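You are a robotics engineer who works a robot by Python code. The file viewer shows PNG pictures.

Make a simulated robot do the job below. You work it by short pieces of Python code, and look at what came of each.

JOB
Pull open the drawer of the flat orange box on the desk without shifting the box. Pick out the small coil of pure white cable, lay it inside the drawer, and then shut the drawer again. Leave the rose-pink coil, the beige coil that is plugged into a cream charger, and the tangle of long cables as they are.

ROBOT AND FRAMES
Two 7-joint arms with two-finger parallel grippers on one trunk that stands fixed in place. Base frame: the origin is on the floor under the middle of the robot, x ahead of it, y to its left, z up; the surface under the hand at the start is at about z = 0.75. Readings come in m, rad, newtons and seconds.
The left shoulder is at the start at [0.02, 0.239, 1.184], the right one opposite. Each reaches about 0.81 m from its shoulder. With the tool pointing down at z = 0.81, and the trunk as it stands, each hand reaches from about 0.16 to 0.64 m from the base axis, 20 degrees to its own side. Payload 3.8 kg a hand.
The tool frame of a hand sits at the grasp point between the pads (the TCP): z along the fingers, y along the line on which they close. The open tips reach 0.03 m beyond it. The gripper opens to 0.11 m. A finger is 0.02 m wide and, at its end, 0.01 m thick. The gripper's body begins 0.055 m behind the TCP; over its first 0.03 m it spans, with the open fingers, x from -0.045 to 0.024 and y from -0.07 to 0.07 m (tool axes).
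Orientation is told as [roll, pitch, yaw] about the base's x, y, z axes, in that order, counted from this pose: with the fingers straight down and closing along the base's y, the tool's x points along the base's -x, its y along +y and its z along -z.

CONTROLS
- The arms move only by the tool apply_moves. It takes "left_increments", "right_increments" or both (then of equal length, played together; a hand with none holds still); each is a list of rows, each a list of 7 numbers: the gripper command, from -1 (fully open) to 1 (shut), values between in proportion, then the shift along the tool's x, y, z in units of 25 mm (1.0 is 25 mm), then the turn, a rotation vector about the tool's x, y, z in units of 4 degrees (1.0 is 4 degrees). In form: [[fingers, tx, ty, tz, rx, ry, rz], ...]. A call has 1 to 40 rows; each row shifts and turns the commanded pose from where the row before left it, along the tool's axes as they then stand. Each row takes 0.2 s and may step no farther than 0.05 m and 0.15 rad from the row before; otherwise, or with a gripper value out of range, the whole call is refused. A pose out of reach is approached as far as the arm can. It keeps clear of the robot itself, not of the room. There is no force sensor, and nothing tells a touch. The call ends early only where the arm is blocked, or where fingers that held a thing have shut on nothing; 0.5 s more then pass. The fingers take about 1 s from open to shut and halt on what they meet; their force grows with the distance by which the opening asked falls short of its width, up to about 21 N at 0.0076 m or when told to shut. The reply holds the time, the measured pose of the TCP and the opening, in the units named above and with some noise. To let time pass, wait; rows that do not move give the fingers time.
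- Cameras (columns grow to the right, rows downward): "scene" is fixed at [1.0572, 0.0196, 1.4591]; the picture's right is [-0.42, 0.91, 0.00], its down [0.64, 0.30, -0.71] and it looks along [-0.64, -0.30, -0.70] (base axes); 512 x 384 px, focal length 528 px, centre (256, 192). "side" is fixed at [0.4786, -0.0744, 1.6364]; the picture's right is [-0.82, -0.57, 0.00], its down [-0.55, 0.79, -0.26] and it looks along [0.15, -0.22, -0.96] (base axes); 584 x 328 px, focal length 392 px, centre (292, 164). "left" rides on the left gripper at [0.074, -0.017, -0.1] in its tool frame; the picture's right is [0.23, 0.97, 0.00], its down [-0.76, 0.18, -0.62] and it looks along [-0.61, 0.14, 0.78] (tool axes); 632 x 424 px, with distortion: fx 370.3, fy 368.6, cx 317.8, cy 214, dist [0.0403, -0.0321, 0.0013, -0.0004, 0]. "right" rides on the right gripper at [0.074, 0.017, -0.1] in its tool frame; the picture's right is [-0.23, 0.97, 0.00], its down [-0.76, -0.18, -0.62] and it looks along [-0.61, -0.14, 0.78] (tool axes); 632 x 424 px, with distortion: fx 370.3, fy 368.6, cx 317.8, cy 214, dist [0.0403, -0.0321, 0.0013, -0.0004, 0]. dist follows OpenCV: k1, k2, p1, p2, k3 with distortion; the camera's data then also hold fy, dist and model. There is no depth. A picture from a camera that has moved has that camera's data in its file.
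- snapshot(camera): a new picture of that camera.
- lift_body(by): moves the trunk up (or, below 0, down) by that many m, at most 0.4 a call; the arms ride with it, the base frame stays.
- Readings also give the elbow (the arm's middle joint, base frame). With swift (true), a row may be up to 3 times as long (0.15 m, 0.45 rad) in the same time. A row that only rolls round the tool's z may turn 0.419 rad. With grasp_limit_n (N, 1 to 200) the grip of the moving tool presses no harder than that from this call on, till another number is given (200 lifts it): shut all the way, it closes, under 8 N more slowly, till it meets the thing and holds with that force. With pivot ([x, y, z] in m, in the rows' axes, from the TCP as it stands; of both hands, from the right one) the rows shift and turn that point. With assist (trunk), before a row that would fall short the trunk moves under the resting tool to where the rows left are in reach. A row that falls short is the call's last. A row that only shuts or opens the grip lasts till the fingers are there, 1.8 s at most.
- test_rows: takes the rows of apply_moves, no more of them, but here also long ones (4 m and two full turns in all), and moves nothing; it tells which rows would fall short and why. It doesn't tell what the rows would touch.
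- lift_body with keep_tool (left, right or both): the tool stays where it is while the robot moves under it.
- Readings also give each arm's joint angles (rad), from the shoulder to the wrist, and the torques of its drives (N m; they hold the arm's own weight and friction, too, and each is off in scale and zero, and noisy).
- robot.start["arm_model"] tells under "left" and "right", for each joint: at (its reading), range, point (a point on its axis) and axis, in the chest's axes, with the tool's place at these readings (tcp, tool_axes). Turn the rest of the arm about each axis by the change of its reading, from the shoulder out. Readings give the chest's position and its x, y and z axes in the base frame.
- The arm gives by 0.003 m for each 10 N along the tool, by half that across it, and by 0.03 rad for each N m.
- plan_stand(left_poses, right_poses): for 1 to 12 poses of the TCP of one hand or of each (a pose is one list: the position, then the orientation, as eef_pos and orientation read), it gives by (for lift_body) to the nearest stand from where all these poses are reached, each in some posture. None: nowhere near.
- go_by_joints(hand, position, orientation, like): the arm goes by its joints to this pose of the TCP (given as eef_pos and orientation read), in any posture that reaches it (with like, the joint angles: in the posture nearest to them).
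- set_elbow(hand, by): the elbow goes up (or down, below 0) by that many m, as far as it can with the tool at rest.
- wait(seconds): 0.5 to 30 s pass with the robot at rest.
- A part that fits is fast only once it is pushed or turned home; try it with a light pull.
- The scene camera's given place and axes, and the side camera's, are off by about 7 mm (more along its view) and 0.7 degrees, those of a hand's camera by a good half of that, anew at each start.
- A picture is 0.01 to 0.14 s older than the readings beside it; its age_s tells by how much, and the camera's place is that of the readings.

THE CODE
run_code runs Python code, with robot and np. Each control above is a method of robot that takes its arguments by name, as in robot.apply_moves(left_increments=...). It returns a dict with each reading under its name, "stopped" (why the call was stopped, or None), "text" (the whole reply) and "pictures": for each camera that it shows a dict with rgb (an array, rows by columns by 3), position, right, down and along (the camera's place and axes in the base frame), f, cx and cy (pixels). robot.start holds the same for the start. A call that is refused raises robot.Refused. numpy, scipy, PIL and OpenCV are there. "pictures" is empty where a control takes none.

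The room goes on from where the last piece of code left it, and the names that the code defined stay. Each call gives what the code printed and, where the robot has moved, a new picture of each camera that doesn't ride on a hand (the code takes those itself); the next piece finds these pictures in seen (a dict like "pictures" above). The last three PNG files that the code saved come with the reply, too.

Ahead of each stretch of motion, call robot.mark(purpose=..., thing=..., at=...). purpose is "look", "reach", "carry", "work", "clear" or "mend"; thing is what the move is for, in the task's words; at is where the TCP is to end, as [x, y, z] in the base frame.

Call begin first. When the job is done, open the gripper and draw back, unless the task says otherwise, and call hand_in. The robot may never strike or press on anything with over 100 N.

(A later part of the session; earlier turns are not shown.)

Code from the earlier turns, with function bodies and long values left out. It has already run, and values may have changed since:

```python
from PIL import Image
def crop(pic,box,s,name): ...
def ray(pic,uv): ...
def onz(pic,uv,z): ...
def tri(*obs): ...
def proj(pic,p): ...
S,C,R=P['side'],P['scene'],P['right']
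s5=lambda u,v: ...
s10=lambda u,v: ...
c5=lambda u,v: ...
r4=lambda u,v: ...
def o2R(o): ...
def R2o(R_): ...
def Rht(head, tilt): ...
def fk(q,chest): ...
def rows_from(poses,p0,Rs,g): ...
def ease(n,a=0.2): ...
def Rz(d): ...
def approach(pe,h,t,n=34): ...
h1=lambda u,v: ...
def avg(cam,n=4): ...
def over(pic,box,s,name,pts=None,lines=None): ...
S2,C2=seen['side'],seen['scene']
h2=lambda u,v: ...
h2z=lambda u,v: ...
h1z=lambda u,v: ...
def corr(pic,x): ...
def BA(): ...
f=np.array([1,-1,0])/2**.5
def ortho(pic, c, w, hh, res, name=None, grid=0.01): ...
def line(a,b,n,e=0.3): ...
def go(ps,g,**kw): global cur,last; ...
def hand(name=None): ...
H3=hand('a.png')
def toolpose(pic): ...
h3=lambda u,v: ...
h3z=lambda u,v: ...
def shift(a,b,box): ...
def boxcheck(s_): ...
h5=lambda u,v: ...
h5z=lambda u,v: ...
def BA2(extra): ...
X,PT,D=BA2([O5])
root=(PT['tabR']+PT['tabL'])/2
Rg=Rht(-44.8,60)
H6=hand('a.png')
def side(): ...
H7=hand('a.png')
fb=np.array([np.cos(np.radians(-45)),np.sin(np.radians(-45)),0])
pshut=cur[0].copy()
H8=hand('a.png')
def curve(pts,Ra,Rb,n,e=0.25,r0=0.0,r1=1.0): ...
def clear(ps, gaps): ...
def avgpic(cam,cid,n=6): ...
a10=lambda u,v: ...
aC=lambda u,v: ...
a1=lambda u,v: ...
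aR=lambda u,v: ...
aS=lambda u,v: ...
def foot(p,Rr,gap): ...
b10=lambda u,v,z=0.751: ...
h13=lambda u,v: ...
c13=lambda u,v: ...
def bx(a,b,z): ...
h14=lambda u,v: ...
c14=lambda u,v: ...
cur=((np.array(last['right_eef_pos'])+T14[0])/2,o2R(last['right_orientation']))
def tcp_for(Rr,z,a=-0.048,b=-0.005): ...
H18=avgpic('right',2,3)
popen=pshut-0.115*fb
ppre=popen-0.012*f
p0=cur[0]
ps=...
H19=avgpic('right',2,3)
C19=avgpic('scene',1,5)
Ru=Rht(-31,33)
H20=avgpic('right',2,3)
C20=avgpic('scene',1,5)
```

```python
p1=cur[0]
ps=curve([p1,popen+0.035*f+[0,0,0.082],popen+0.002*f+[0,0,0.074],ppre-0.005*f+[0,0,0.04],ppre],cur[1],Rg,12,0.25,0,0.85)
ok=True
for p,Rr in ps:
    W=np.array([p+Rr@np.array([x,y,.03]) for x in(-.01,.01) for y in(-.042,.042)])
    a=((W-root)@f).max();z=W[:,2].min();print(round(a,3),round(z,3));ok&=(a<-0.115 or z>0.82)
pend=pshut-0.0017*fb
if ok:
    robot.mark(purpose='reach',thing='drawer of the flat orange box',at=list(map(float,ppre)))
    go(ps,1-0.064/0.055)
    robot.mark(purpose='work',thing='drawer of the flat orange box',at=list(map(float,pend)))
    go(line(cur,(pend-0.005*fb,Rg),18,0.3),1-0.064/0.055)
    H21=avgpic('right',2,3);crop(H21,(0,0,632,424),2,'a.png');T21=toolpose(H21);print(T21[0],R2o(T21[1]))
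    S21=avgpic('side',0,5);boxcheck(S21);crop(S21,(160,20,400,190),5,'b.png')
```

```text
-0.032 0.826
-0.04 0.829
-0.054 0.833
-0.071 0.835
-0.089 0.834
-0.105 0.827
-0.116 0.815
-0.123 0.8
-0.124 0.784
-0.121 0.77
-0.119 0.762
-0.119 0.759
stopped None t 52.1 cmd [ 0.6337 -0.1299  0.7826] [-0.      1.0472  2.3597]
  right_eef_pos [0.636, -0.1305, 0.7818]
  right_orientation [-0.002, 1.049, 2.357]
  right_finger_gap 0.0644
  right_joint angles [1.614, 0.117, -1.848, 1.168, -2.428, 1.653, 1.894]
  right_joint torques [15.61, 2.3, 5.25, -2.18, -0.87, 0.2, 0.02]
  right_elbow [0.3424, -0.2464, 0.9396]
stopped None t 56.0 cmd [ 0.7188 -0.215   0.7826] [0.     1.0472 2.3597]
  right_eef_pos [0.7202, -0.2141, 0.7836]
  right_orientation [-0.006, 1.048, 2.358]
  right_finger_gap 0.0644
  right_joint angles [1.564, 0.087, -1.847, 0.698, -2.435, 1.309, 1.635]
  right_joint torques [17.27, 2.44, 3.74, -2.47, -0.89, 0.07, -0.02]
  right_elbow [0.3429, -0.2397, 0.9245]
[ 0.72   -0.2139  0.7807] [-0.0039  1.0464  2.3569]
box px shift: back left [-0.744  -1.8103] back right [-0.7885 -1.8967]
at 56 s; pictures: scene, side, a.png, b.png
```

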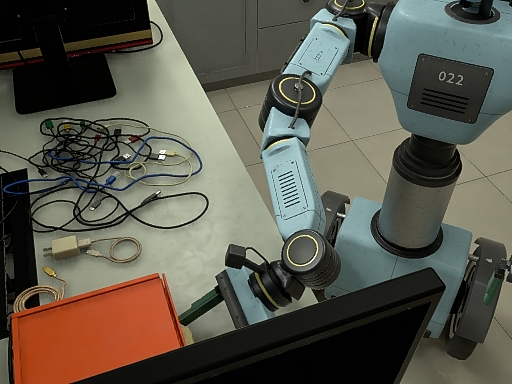

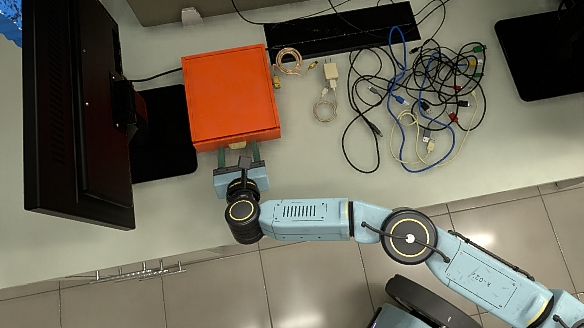

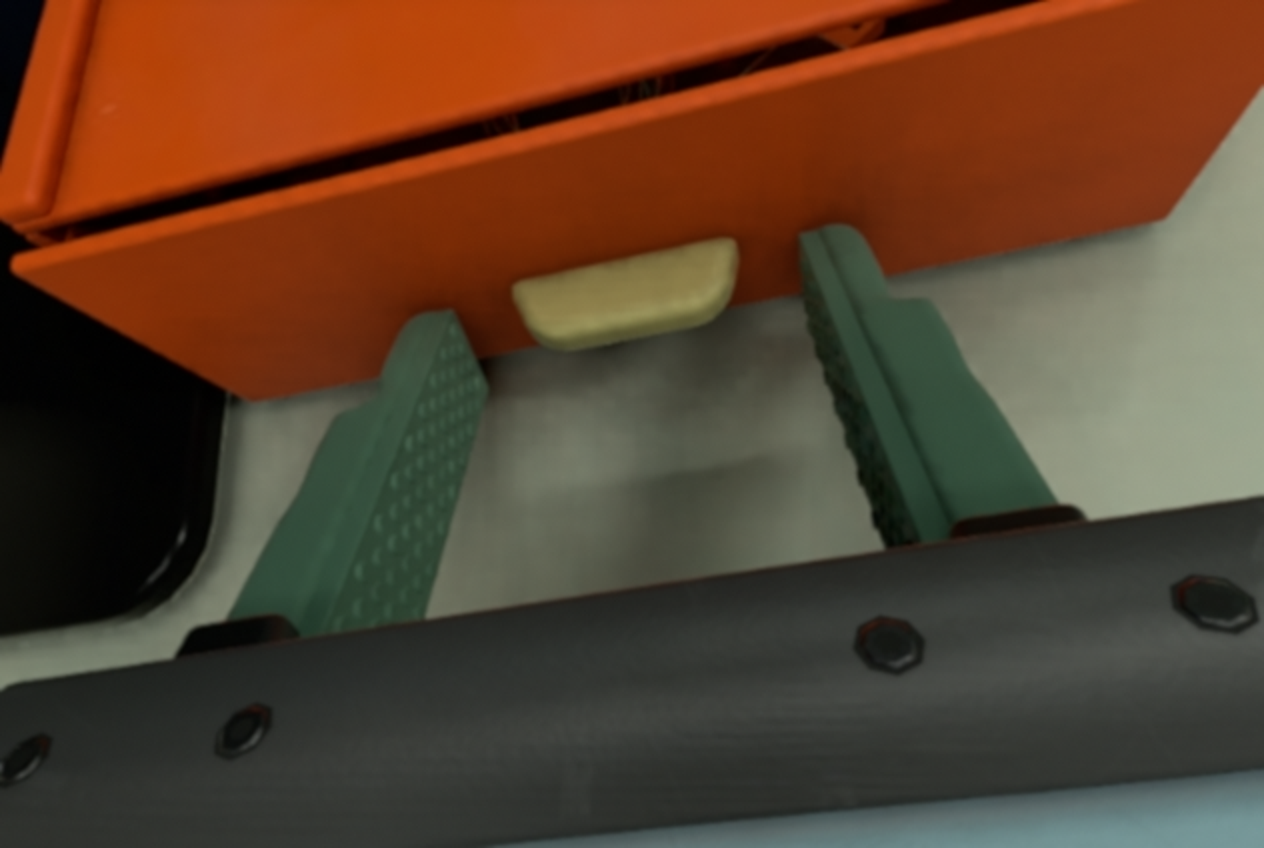

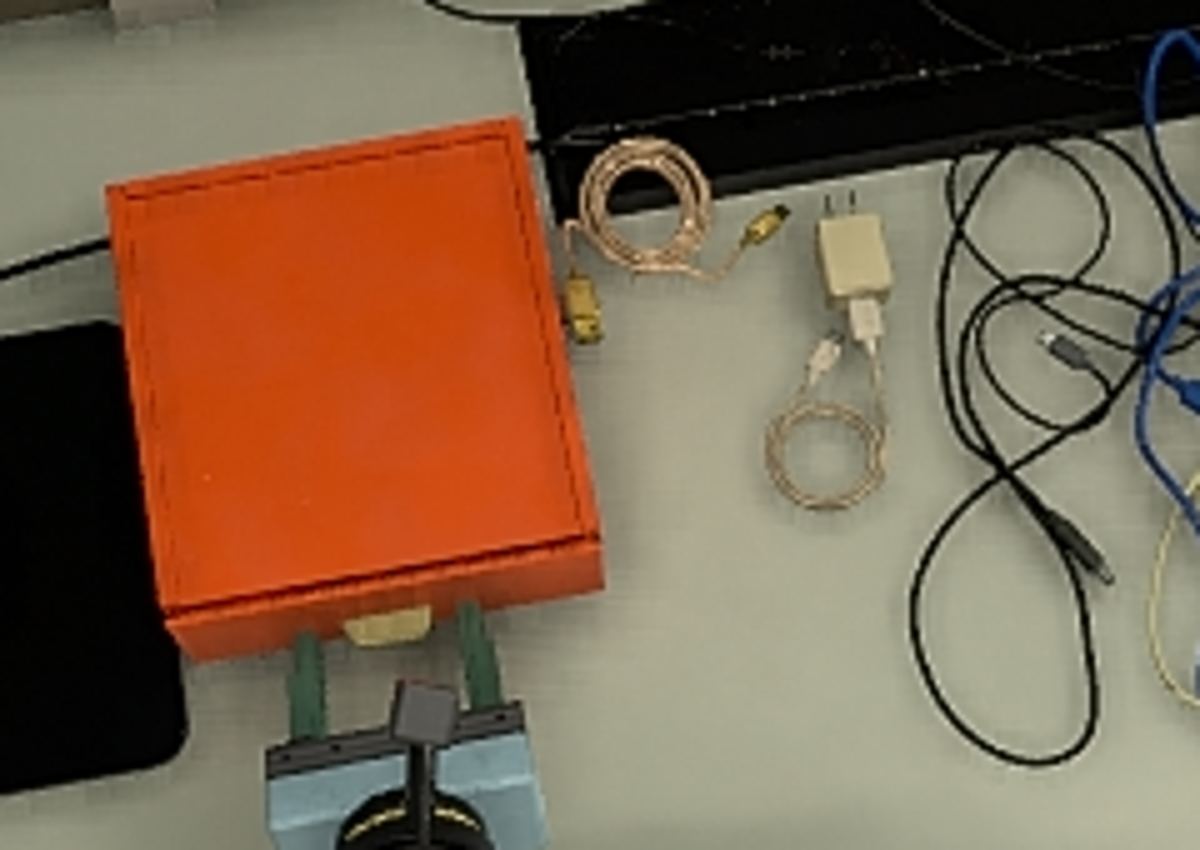

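```python
def gapm(pic,sp,co):
    c=corr(pic,X);return (onz(c,(sp[0]/2-.5,sp[1]/2-.5),.8093)-onz(c,(co[0]/2-.5,co[1]/2-.5),.8072))@f
g0=np.mean([gapm(H7,(104,132),(11,269)),gapm(H3,(109,127),(16,264)),gapm(H6,(101,133),(7,269))])
rem=gapm(H21,(107,108),(11,264))-g0;print(rem,gapm(H8,(110,106),(11,266))-g0)
rem=float(np.clip(rem,0.003,0.0055))
e_=(cur[0]+(rem+0.0001)*fb,Rg)
go(line(cur,e_,5)+[e_],1-0.064/0.055)
H22=avgpic('right',2,3);crop(H22,(0,0,632,424),2,'a.png')
S22=avgpic('side',0,5);boxcheck(S22)
Image.fromarray(np.vstack([H7['rgb'][20:160,:320],H22['rgb'][20:160,:320]])).resize((1280,1120),Image.BICUBIC).save('b.png')
```

```text
0.004168811514277997 0.005400851395216292
stopped None t 57.4 cmd [ 0.7218 -0.218   0.7826] [0.     1.0472 2.3597]
  right_eef_pos [0.722, -0.2177, 0.7823]
  right_orientation [-0.006, 1.048, 2.358]
  right_finger_gap 0.0645
  right_joint angles [1.56, 0.084, -1.847, 0.675, -2.433, 1.295, 1.623]
  right_joint torques [17.07, 1.56, 3.85, -2.8, -0.95, 0.0, 0.06]
  right_elbow [0.3414, -0.2378, 0.927]
box px shift: back left [-0.827  -1.9377] back right [-0.8926 -1.8994]
at 57 s; pictures: scene, side, a.png, b.png
```

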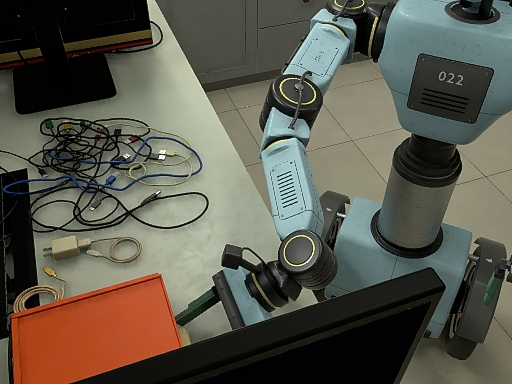

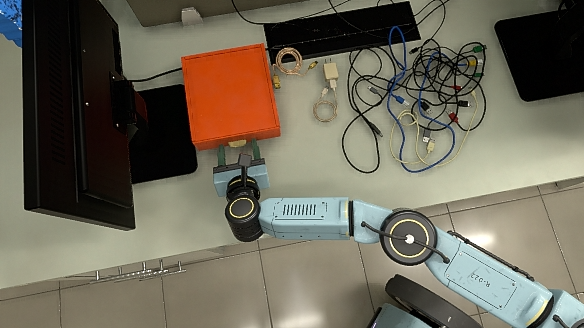

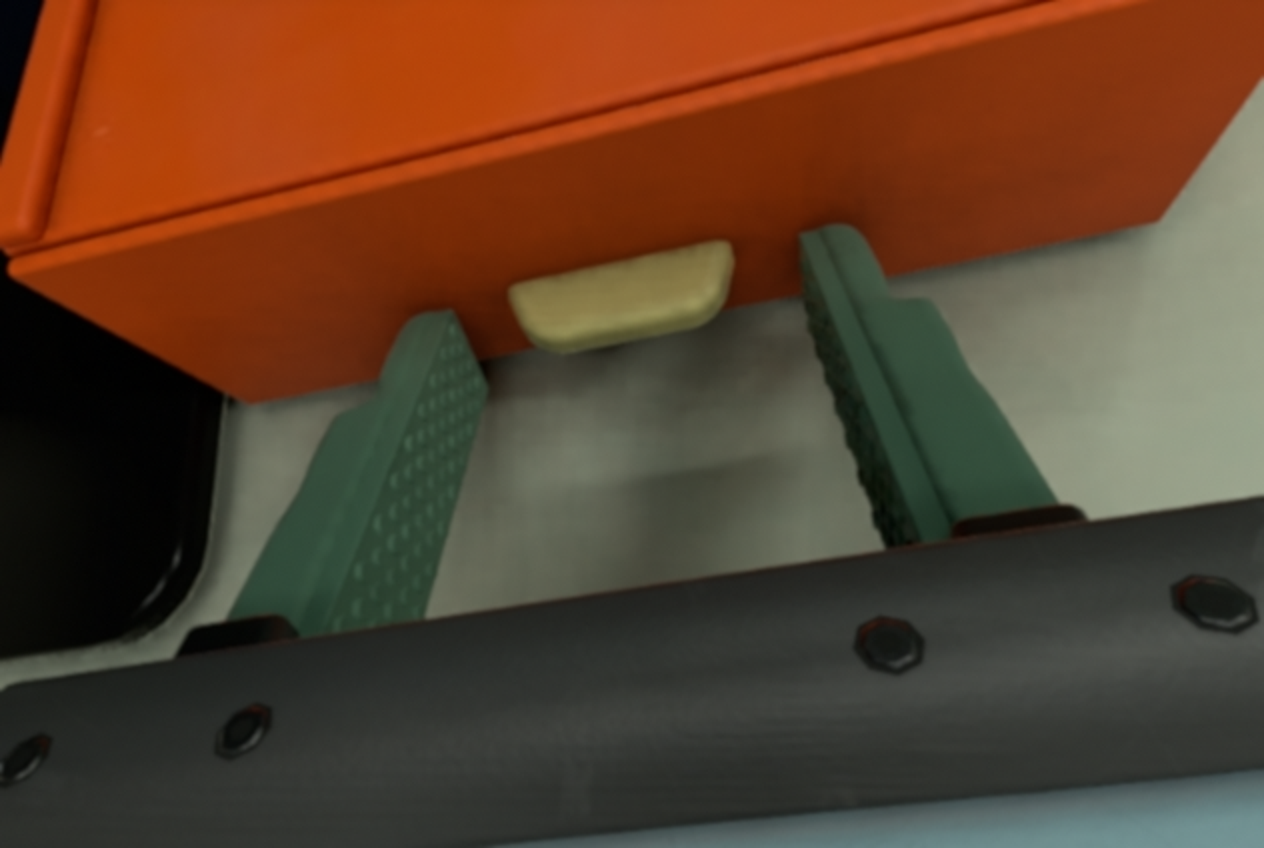

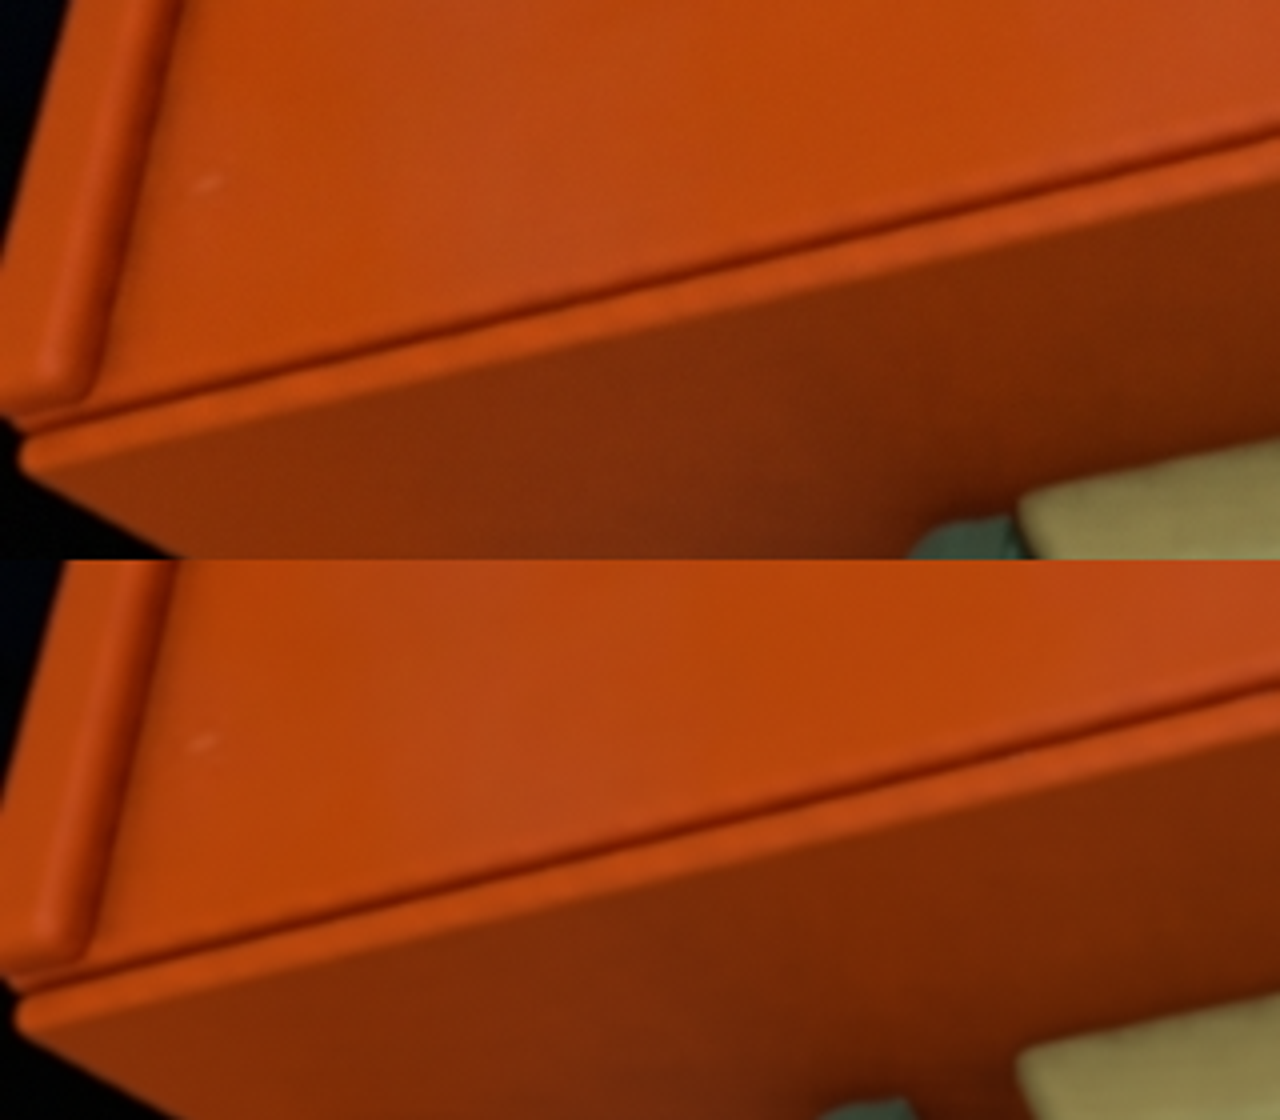

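```python
p2=cur[0];pf=p2-0.10*fb+[0,0,0.11]
robot.mark(purpose='clear',thing='drawer of the flat orange box',at=list(map(float,pf)))
ps=curve([p2,p2-0.03*fb+[0,0,0.014],pf],Rg,Rg,10,0.3)
go(ps,np.interp(np.arange(10),[0,2,8,9],[1-0.064/0.055]*2+[-1,-1]))
H23=avgpic('right',2,3);crop(H23,(0,0,632,424),2,'a.png')
S23=avgpic('side',0,5);boxcheck(S23)
Image.fromarray(np.vstack([S2['rgb'][20:180,160:520],S23['rgb'][20:180,160:520]])).resize((1260,1120),Image.BICUBIC).save('b.png')
d=shift(S,S23,(245,36,272,60));Sc=corr(S,X);print('box moved',np.linalg.norm(onz(Sc,np.array([264,45])+d,.812)-onz(Sc,(264,45),.812)))
```

```text
stopped None t 59.8 cmd [ 0.6511 -0.1473  0.8926] [0.     1.0472 2.3597]
  right_eef_pos [0.6535, -0.1464, 0.8948]
  right_orientation [0.002, 1.049, 2.363]
  right_finger_gap 0.1095
  right_joint angles [1.778, 0.134, -1.765, 1.1, -2.353, 1.672, 1.688]
  right_joint torques [16.1, 2.93, 5.47, -2.0, -0.86, 0.16, 0.04]
  right_elbow [0.3382, -0.2538, 0.9963]
box px shift: back left [-0.8306 -1.9196] back right [-0.9125 -1.9057]
box moved 0.005574724226120031
at 60 s; pictures: scene, side, a.png, b.png
```

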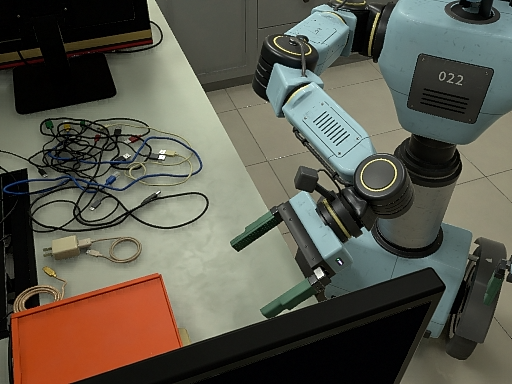

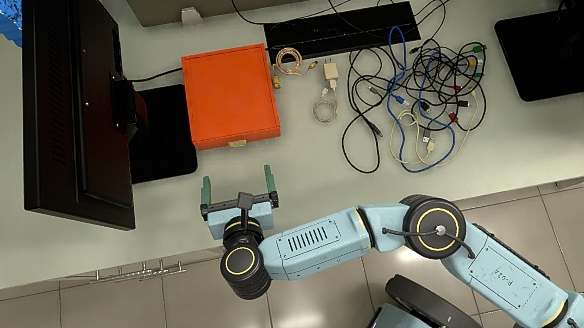

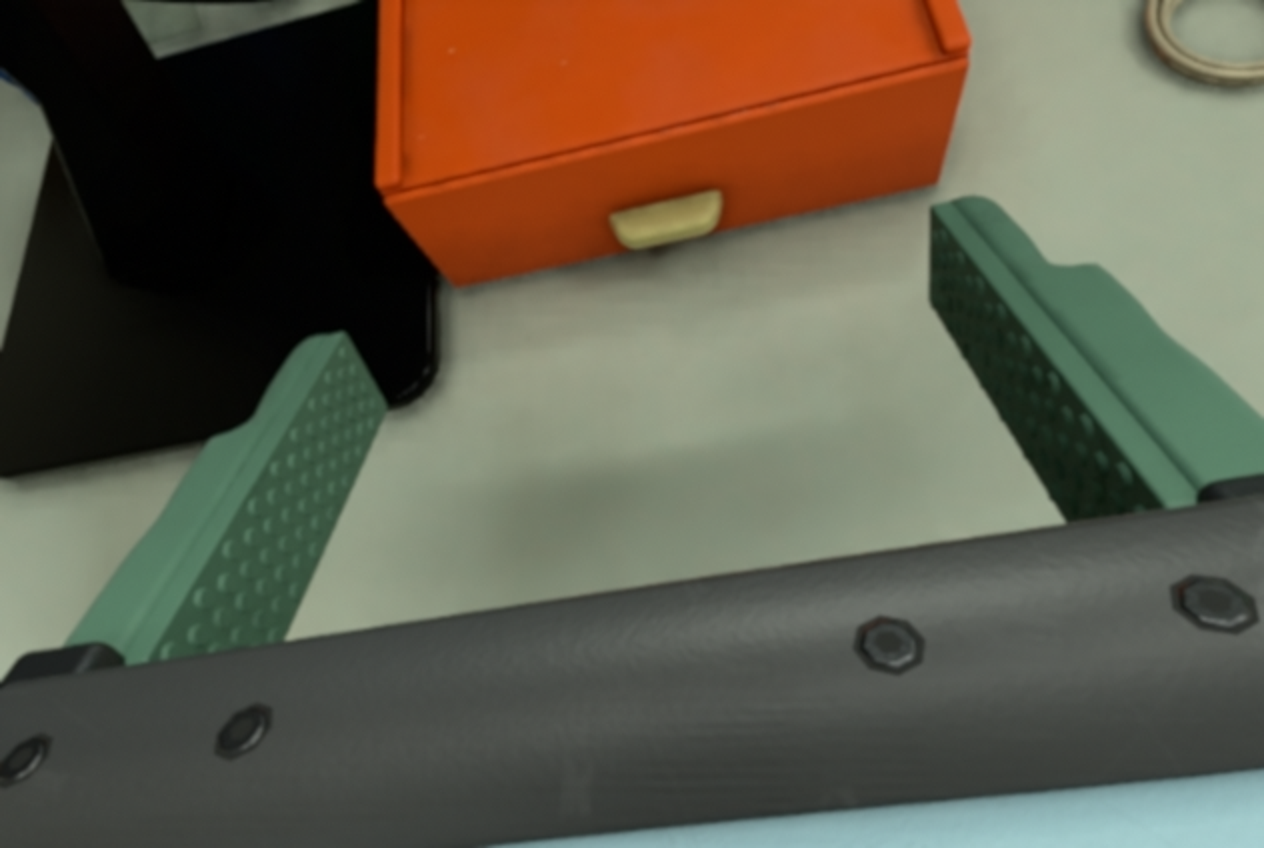

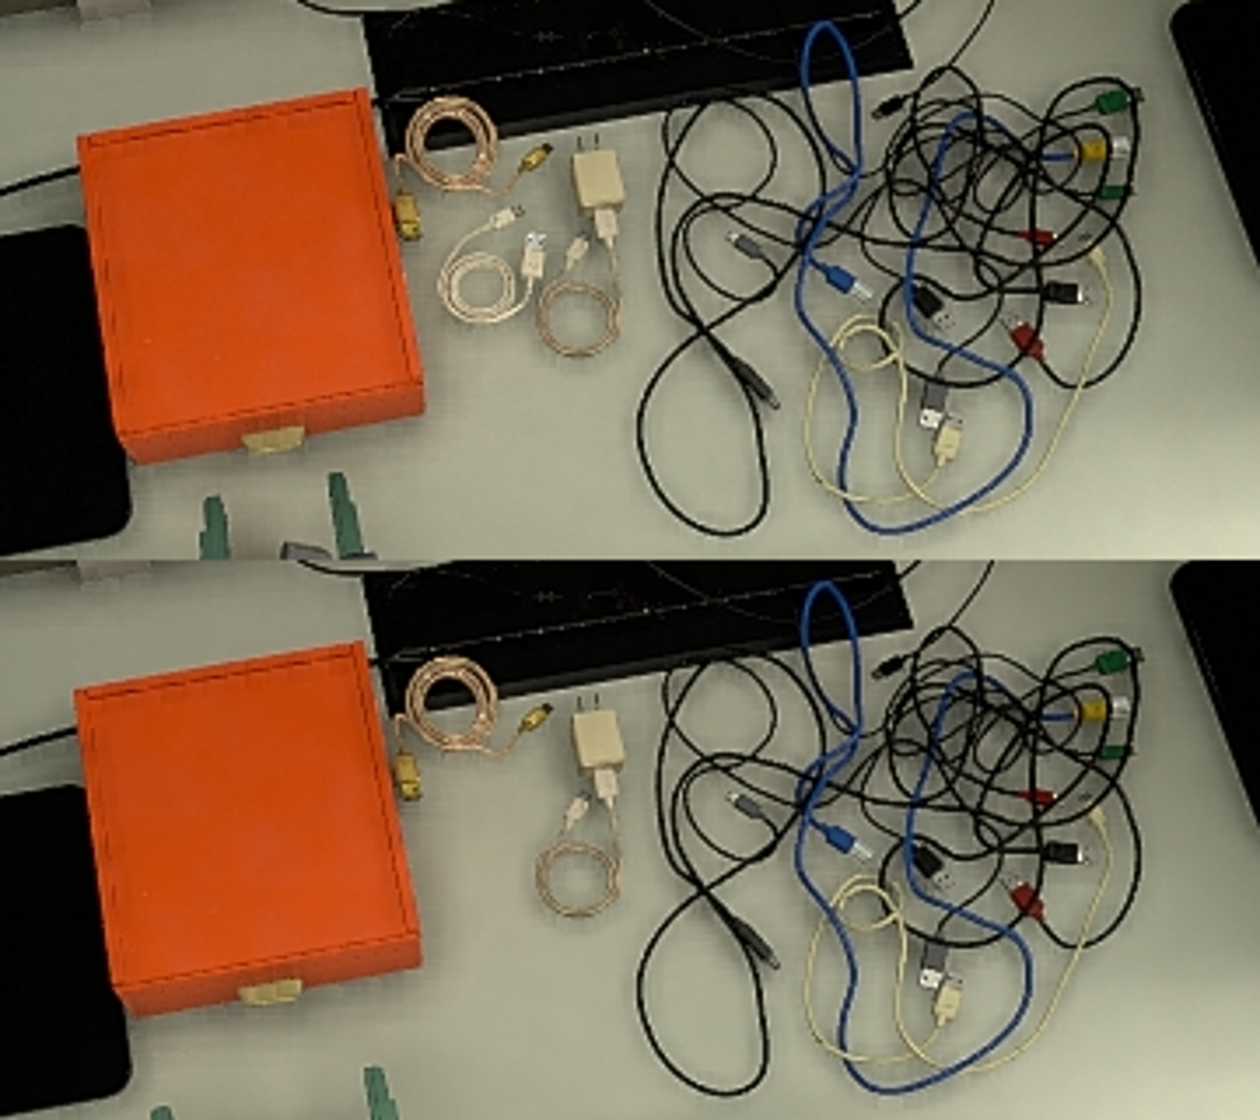

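Request:
hand_in()

```text
Handed in.
```

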